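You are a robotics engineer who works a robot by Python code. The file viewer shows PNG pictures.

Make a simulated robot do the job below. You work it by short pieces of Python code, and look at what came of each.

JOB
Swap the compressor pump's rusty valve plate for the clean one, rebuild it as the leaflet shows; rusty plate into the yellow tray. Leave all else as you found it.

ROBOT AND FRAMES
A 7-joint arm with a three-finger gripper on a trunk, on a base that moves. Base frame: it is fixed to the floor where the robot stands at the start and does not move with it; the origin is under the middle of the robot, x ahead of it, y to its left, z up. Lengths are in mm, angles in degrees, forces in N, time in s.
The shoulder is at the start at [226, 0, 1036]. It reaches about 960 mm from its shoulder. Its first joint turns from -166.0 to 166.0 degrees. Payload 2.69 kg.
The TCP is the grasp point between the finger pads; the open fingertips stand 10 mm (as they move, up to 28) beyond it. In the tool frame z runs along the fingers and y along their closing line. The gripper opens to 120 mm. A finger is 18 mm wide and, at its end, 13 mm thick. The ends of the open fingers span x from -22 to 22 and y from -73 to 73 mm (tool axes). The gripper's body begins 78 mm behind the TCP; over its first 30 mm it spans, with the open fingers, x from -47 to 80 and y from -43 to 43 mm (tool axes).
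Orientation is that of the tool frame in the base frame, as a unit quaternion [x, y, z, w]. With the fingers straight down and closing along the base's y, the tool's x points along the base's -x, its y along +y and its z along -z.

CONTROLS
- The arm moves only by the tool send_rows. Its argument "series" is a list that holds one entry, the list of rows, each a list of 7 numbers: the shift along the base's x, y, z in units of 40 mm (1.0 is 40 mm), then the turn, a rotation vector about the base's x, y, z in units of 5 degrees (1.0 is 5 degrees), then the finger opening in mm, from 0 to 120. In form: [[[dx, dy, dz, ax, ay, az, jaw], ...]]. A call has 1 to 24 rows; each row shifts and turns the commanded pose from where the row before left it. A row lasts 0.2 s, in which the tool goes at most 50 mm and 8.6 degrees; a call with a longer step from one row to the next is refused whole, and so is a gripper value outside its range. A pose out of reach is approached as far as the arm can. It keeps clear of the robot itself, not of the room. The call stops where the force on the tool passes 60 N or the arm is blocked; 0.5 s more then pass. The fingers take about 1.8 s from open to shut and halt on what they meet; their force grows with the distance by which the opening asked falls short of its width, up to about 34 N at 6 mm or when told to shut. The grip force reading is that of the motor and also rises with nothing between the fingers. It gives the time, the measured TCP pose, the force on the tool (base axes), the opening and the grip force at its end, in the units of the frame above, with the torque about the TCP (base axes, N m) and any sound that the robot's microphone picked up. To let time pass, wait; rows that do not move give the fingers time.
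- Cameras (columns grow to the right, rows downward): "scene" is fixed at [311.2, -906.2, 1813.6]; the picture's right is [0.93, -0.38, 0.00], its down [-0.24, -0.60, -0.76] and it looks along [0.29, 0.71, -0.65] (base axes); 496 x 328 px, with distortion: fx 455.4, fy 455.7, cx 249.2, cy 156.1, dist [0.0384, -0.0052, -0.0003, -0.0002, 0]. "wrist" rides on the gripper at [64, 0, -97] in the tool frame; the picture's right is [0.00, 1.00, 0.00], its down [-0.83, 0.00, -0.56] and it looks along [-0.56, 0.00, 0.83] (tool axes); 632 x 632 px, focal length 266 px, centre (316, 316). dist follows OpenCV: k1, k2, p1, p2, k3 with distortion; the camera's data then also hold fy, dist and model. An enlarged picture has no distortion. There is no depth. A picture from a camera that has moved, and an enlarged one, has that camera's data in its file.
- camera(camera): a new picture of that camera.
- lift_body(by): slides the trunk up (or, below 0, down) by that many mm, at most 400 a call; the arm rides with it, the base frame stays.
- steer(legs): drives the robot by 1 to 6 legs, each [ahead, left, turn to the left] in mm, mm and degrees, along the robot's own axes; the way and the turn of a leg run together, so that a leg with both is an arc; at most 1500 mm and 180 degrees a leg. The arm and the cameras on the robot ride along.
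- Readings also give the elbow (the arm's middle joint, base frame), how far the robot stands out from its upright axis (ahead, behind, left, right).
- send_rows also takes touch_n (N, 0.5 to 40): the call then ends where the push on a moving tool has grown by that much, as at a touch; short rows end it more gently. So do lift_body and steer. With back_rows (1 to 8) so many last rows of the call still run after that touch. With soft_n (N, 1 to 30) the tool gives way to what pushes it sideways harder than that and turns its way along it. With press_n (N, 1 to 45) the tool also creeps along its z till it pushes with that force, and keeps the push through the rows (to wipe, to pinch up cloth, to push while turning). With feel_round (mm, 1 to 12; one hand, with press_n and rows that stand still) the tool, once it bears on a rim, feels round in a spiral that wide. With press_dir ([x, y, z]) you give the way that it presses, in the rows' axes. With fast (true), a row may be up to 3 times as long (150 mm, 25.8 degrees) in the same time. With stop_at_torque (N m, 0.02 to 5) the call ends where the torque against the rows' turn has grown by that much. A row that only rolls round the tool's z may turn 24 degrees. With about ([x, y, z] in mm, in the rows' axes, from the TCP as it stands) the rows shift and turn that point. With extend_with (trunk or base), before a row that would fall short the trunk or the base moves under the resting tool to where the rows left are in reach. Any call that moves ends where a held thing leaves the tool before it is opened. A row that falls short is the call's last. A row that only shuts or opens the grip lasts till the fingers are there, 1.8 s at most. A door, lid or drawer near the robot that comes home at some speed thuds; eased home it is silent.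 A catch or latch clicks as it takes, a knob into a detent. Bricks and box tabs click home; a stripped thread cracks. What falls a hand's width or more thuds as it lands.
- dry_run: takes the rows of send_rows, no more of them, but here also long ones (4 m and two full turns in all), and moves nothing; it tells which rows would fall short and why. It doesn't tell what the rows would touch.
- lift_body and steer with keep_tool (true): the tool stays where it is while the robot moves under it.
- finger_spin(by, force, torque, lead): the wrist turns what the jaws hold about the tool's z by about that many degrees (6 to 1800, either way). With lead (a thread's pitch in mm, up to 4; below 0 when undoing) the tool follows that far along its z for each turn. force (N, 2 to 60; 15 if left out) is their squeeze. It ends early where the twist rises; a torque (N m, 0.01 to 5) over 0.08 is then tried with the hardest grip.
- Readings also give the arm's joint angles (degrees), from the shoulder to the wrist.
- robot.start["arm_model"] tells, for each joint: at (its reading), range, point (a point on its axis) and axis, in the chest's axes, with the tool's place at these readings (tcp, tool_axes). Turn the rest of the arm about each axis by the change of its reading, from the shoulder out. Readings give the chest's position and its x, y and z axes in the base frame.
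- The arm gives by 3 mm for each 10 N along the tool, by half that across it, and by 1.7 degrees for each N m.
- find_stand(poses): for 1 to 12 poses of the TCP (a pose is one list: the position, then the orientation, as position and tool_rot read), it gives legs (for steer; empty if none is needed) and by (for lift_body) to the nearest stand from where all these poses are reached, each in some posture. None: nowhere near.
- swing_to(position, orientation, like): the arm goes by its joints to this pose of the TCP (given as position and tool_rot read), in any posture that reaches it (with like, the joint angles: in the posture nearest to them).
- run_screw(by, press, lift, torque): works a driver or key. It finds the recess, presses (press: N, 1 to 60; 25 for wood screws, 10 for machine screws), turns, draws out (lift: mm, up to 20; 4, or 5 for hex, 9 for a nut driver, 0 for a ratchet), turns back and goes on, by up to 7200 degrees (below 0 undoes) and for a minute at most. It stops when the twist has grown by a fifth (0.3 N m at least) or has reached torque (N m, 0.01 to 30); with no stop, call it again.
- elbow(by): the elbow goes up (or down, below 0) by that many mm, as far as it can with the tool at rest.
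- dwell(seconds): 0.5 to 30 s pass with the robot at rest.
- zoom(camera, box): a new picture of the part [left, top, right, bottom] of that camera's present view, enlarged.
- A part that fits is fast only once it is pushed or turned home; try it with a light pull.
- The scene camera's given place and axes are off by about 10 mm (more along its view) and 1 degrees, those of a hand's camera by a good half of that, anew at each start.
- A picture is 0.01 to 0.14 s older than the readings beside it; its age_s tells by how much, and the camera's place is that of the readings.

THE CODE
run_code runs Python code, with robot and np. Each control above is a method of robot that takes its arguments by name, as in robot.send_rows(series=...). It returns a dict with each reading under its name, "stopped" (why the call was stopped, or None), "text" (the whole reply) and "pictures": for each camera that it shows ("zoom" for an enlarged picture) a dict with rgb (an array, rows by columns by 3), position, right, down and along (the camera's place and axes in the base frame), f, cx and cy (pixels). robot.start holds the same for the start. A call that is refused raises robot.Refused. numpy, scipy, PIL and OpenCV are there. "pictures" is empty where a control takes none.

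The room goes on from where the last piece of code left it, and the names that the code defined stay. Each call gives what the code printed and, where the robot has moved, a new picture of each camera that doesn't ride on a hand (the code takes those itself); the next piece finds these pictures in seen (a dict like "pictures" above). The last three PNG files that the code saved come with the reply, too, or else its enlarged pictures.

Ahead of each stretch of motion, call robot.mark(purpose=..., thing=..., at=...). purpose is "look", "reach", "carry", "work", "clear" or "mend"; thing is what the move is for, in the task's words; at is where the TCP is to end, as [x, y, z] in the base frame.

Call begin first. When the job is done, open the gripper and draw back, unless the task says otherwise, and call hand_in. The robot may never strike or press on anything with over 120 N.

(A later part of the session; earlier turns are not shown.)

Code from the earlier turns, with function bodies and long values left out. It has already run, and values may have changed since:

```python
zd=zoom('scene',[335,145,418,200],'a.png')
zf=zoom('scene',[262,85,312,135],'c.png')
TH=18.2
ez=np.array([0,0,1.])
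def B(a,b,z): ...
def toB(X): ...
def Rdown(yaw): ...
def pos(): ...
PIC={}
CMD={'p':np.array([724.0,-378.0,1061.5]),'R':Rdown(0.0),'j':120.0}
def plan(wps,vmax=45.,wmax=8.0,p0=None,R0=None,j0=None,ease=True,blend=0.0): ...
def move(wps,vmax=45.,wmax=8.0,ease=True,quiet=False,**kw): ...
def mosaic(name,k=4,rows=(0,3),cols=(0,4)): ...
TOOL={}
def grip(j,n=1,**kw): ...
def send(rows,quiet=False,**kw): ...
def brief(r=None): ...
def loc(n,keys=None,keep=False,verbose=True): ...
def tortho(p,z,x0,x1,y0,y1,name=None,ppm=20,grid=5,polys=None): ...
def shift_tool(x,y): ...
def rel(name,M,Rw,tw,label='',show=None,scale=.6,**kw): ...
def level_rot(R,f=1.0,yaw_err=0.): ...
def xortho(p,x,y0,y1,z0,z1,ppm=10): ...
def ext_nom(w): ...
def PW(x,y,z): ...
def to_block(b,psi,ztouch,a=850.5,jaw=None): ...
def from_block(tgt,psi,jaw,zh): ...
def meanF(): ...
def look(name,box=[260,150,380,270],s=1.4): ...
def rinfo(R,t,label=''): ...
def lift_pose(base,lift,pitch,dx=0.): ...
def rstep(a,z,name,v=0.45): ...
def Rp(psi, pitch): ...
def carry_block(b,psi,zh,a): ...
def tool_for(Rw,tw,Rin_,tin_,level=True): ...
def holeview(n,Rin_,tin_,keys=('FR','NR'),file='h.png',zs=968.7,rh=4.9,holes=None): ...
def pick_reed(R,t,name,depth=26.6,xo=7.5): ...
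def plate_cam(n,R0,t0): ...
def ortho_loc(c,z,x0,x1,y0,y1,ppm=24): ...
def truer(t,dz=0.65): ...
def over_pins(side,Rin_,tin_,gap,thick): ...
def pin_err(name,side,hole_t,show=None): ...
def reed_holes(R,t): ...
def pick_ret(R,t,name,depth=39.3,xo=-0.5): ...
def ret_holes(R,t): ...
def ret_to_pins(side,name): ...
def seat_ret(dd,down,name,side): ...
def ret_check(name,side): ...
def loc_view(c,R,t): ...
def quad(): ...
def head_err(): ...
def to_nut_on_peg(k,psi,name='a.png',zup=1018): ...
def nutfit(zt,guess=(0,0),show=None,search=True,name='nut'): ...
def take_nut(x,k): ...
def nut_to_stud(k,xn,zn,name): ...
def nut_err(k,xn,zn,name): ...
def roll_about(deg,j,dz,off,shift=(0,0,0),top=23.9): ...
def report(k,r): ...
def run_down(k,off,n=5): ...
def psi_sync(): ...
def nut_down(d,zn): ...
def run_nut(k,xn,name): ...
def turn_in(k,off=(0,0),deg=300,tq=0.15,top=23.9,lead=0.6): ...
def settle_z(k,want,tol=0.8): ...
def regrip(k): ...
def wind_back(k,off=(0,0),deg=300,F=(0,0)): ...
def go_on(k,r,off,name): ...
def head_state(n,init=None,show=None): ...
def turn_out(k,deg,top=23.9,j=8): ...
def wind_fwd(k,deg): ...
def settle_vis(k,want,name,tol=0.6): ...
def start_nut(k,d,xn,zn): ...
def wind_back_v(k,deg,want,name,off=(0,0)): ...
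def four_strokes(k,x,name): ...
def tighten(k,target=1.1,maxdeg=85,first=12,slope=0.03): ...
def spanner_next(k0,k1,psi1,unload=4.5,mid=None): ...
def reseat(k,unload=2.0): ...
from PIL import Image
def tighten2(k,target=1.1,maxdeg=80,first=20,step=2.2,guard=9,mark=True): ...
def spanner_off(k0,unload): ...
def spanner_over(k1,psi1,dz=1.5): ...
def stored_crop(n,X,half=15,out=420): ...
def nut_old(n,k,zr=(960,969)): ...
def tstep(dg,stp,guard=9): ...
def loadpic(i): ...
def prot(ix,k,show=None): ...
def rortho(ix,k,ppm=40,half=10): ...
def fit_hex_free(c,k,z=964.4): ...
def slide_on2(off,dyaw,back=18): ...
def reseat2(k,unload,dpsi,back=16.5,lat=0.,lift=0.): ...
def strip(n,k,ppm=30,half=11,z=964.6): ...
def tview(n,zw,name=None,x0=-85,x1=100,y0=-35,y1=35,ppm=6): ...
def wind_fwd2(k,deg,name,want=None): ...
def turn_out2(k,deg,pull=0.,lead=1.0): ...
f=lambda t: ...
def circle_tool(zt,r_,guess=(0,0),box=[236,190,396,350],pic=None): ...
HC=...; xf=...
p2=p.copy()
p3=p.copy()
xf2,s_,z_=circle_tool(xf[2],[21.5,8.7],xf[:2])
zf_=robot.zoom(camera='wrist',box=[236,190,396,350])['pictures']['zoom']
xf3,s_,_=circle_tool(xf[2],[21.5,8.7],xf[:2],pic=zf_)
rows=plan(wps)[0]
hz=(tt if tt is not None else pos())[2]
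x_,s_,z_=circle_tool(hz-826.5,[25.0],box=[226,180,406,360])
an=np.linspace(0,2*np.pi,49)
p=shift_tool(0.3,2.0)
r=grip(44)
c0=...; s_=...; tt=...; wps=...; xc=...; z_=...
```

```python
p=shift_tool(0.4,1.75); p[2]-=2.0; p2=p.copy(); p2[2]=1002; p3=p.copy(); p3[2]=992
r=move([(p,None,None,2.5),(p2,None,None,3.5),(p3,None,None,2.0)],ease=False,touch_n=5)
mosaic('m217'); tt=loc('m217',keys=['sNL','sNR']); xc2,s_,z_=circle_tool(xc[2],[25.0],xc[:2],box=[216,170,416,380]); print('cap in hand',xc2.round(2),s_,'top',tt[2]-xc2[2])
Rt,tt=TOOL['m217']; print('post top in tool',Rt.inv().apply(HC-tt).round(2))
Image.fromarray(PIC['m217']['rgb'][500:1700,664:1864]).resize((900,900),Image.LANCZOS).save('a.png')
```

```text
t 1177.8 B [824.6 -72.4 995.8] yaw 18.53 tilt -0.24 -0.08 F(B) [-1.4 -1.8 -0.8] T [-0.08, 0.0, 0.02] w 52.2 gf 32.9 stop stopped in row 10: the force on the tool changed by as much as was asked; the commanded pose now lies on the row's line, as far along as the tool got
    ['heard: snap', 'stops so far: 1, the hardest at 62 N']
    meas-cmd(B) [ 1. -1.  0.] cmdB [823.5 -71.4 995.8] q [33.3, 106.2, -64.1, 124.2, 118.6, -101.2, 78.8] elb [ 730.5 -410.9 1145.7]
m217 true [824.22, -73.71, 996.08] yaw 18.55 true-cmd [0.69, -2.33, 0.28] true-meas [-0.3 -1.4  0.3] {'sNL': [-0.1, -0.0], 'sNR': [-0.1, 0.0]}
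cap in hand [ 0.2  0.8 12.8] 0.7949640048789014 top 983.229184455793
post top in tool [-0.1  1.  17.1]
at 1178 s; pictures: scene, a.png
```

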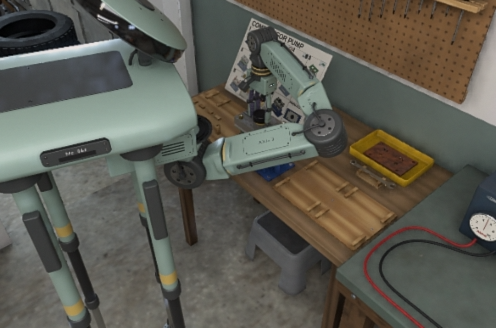

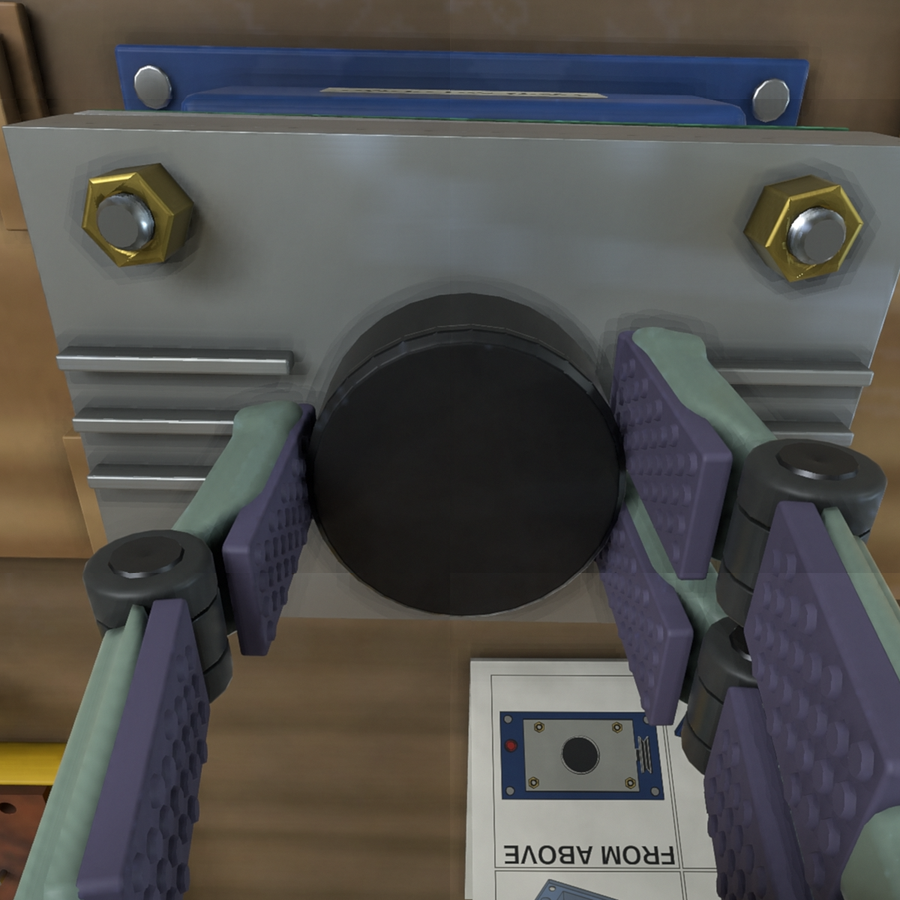

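```python
robot.mark(purpose='work',thing='filter cap (light pull to check it)',at=(CMD['p']+1.2*ez).tolist())
r=send([[0,0,0.6/40,0,0,0,44.]]*2+[[0,0,0,0,0,0,44.]]*2)
mosaic('m218'); tt=loc('m218',keys=['sNL','sNR']); xc2,s_,z_=circle_tool(xc[2],[25.0],xc[:2],box=[216,170,416,380]); print('cap in hand',xc2.round(2),s_,'top',tt[2]-xc2[2])
Image.fromarray(PIC['m218']['rgb'][500:1700,664:1864]).resize((600,600),Image.LANCZOS).save('a.png')
```

```text
t 1178.6 B [824.6 -72.4 995.8] yaw 18.53 tilt -0.38 -0.17 F(B) [-2.5 -2.7 -4.4] T [-0.03, -0.02, -0.02] w 52.2 gf 32.6 stop None
    ['mean force: [-1.84, -3.24, -5.34]', 'stops so far: 1, the hardest at 62 N']
    meas-cmd(B) [ 1.  -1.  -1.2] cmdB [823.5 -71.4 997. ] q [33.3, 106.2, -64.1, 124.1, 118.6, -101.3, 78.8] elb [ 730.5 -410.9 1145.7]
m218 true [824.29, -73.68, 996.02] yaw 18.53 true-cmd [0.76, -2.3, -0.98] true-meas [-0.3 -1.3  0.2] {'sNL': [-0.1, 0.1], 'sNR': [-0.0, -0.0]}
cap in hand [ 0.3  0.8 12.7] 0.7937004994591202 top 983.346192469856
at 1179 s; pictures: scene, a.png
```

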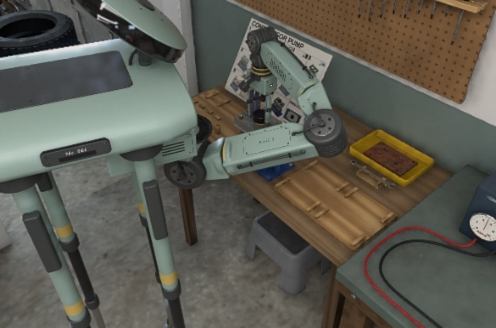

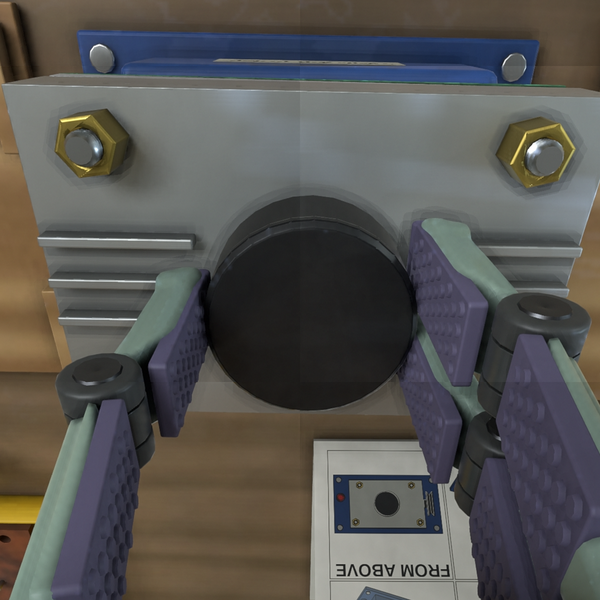

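```python
pe=B(810,-230,1150)
robot.mark(purpose='clear',thing='filter cap',at=pe.tolist())
r=send([[*(B(-0.2,-0.4,-1.0)/40),0,0,0,44.],[0,0,0,0,0,0,68.]],quiet=True); brief()
c0=toB(CMD['p']); wps=[(B(c0[0],c0[1],1030),None,72,16),(B(820,-120,1100),None,80),(pe,None,90)]
print(robot.dry_run(series=[plan(wps)[0]])['text'])
move(wps); mosaic('m219'); Image.fromarray(PIC['m219']['rgb']).resize((1264,948),Image.LANCZOS).save('a.png')
s_=robot.camera(camera='scene')['pictures']['scene']; Image.fromarray(s_['rgb']).resize((1240,820),Image.LANCZOS).save('b.png')
```

```text
t 1179.5 B [824.7 -72.1 997.3] yaw 18.53 tilt -0.38 -0.17 F(B) [-0.2 -0.   0.4] T [0.01, -0.01, 0.0] w 67.5 gf 0.0 stop None
    ['stops so far: 1, the hardest at 62 N']
every row is in reach
t 1181.6 B [ 812.7 -232.2 1151.5] yaw 18.75 tilt -0.55 0.20 F(B) [-0.1  0.9  1. ] T [-0.02, 0.01, -0.03] w 90.4 gf 0.0 stop None
    ['stops so far: 1, the hardest at 62 N']
    meas-cmd(B) [ 2.7 -2.2  1.5] cmdB [ 810. -230. 1150.] q [58.1, 116.5, -49.6, 107.1, 131.8, -115.2, 49.9] elb [ 592.4 -461.6 1214.7]
at 1182 s; pictures: scene, a.png, b.png
```

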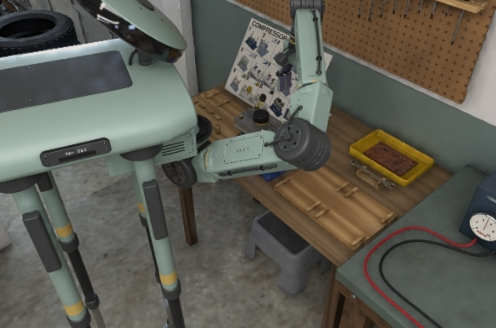

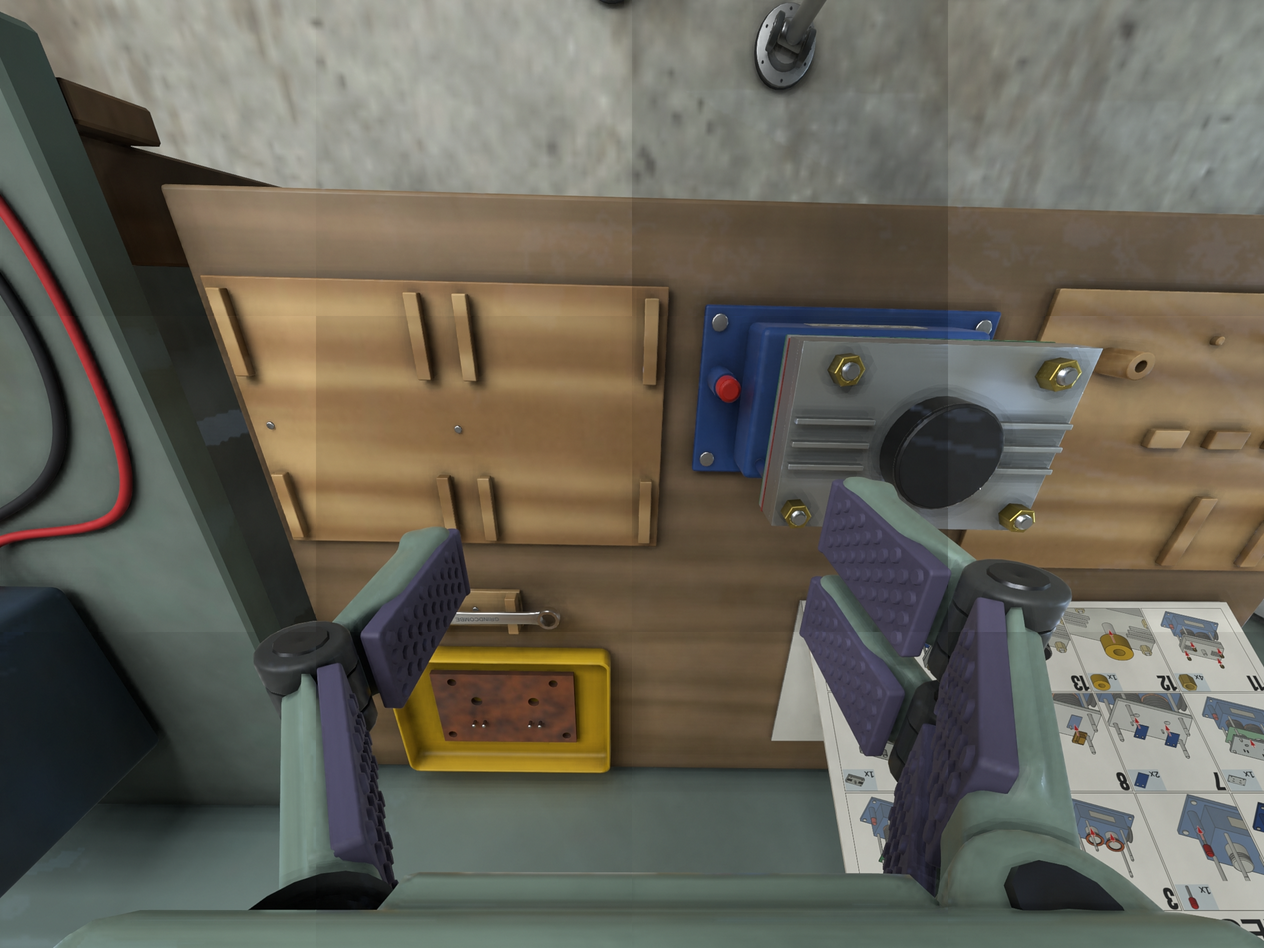

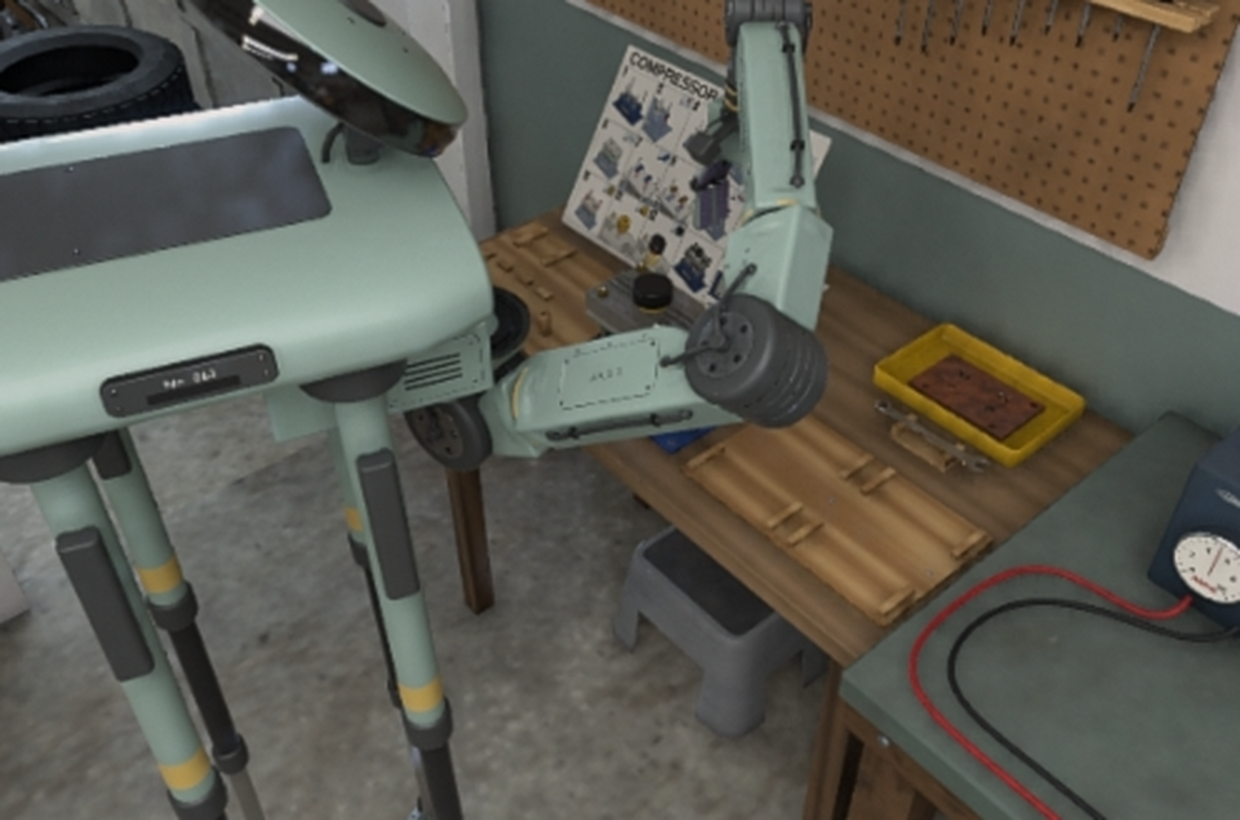

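```python
def same_zoom(z0):
    # box of an earlier scene zoom, from its focal length and centre
    k_=z0['f']/455.5; l=249.2-z0['cx']/k_; t=156.1-z0['cy']/k_
    return [l,t,l+496/k_,t+324/k_]
W_=Image.new('RGB',(992,648*1+0))
for i_,z0 in enumerate([zf,zd]):
    b_=same_zoom(z0); zn_=robot.zoom(camera='scene',box=[int(round(v)) for v in b_])['pictures']['zoom']
    W_.paste(Image.fromarray(z0['rgb']),(0,324*i_)); W_.paste(Image.fromarray(zn_['rgb']).resize((496,324)),(496,324*i_))
W_.resize((1488,972),Image.LANCZOS).save('a.png')
zw=robot.zoom(camera='wrist',box=[340,140,560,300])['pictures']['zoom']; Image.fromarray(zw['rgb']).resize((1264,int(1264*zw['rgb'].shape[0]/zw['rgb'].shape[1])),Image.LANCZOS).save('b.png')
s0_=robot.start['pictures']['scene']['rgb']; s1_=robot.camera(camera='scene')['pictures']['scene']['rgb']
Image.fromarray(np.hstack([s0_,s1_])).resize((1736,574),Image.LANCZOS).save('c.png')
loc('m219'); head_state('m219')
```

```text
m219 true [812.22, -232.89, 1151.25] yaw 18.72 true-cmd [2.22, -2.89, 1.25] true-meas [-0.5 -0.7 -0.2] {'sNL': [-0.0, -0.1], 'sNR': [-0.5, -0.3], 'sFR': [-0.3, -0.2], 'sFL': [-0.2, 0.2], 'post': [0.6, 0.3]}
m219 c [821.85, -74.75, 957.11] psi -0.98 pitch(up at rear) 0.92 roll -1.27
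   head top at studs {'NL': 955.29, 'NR': 957.64, 'FL': 956.28, 'FR': 959.21}
at 1182 s; pictures: a.png, b.png, c.png
```

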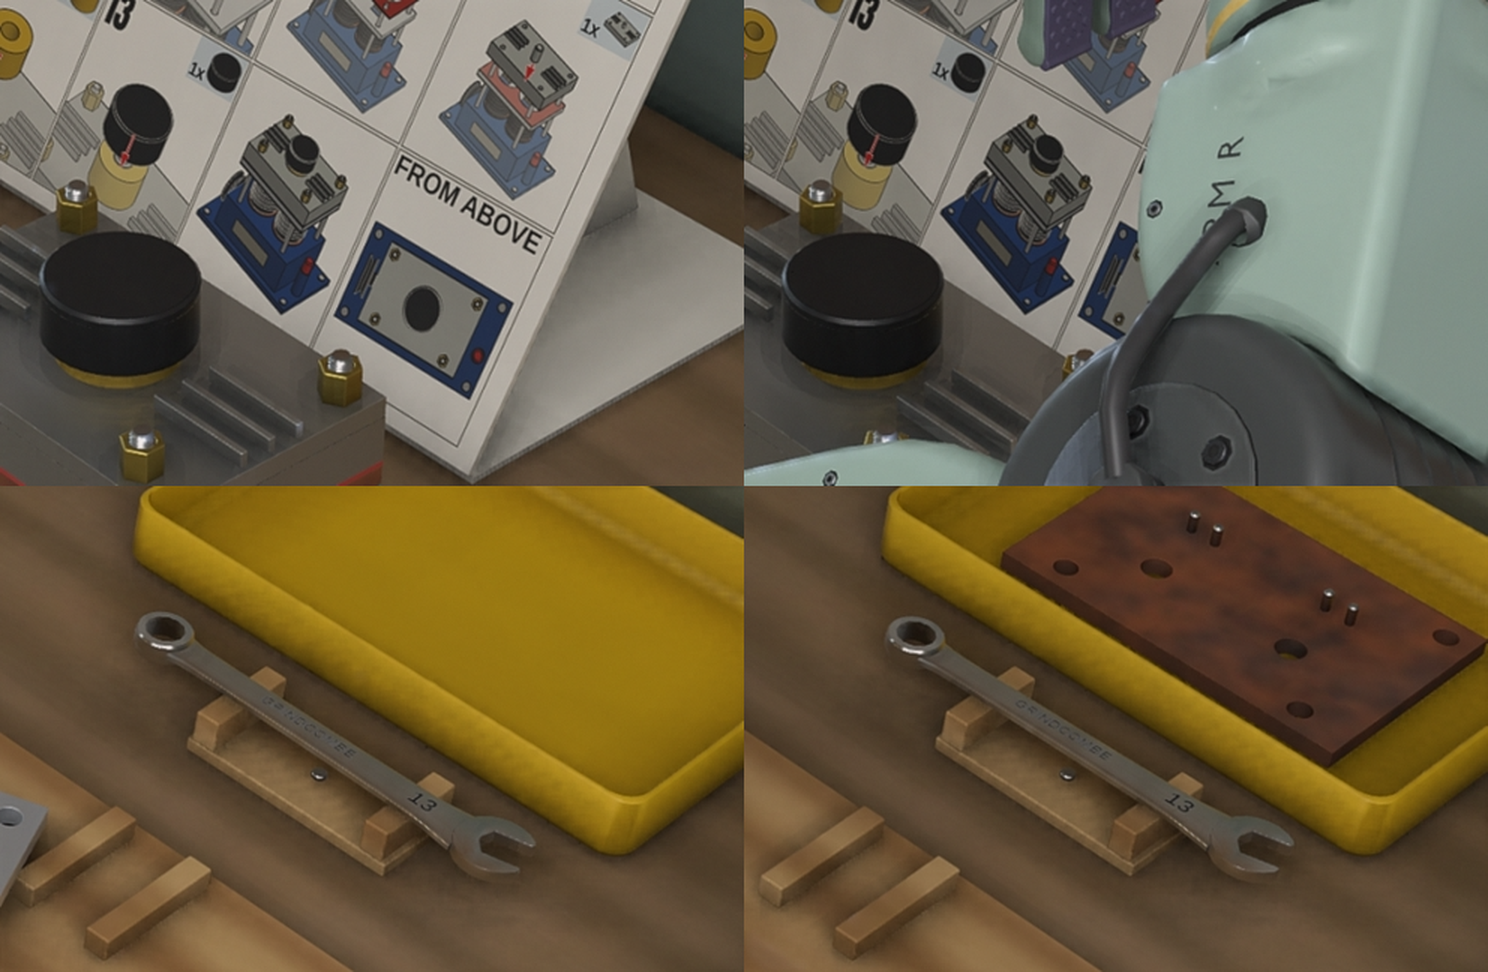

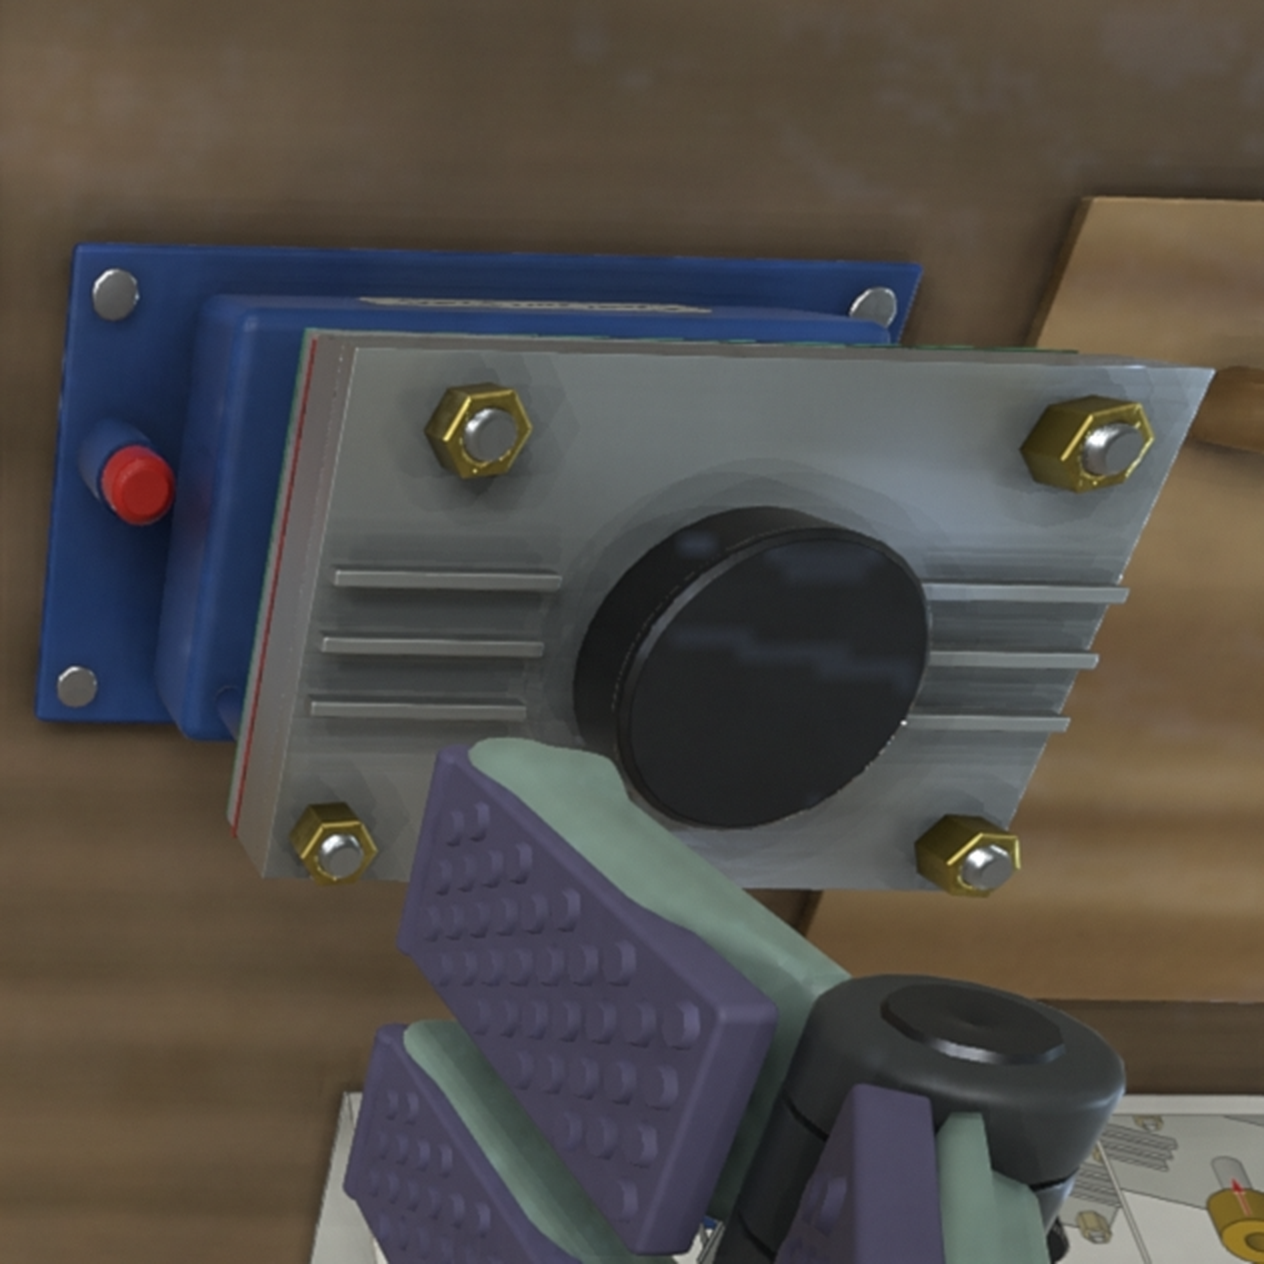

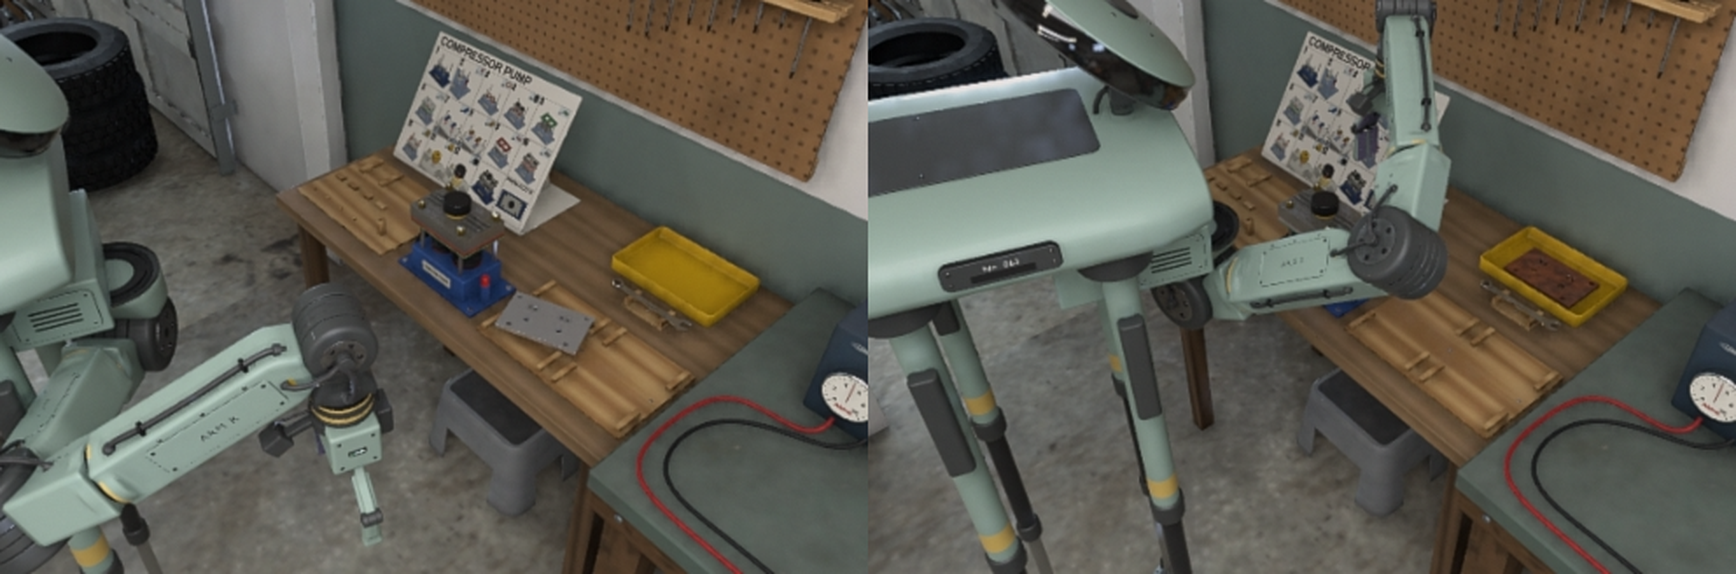

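Request:
hand_in()

```text
Handed in.
```

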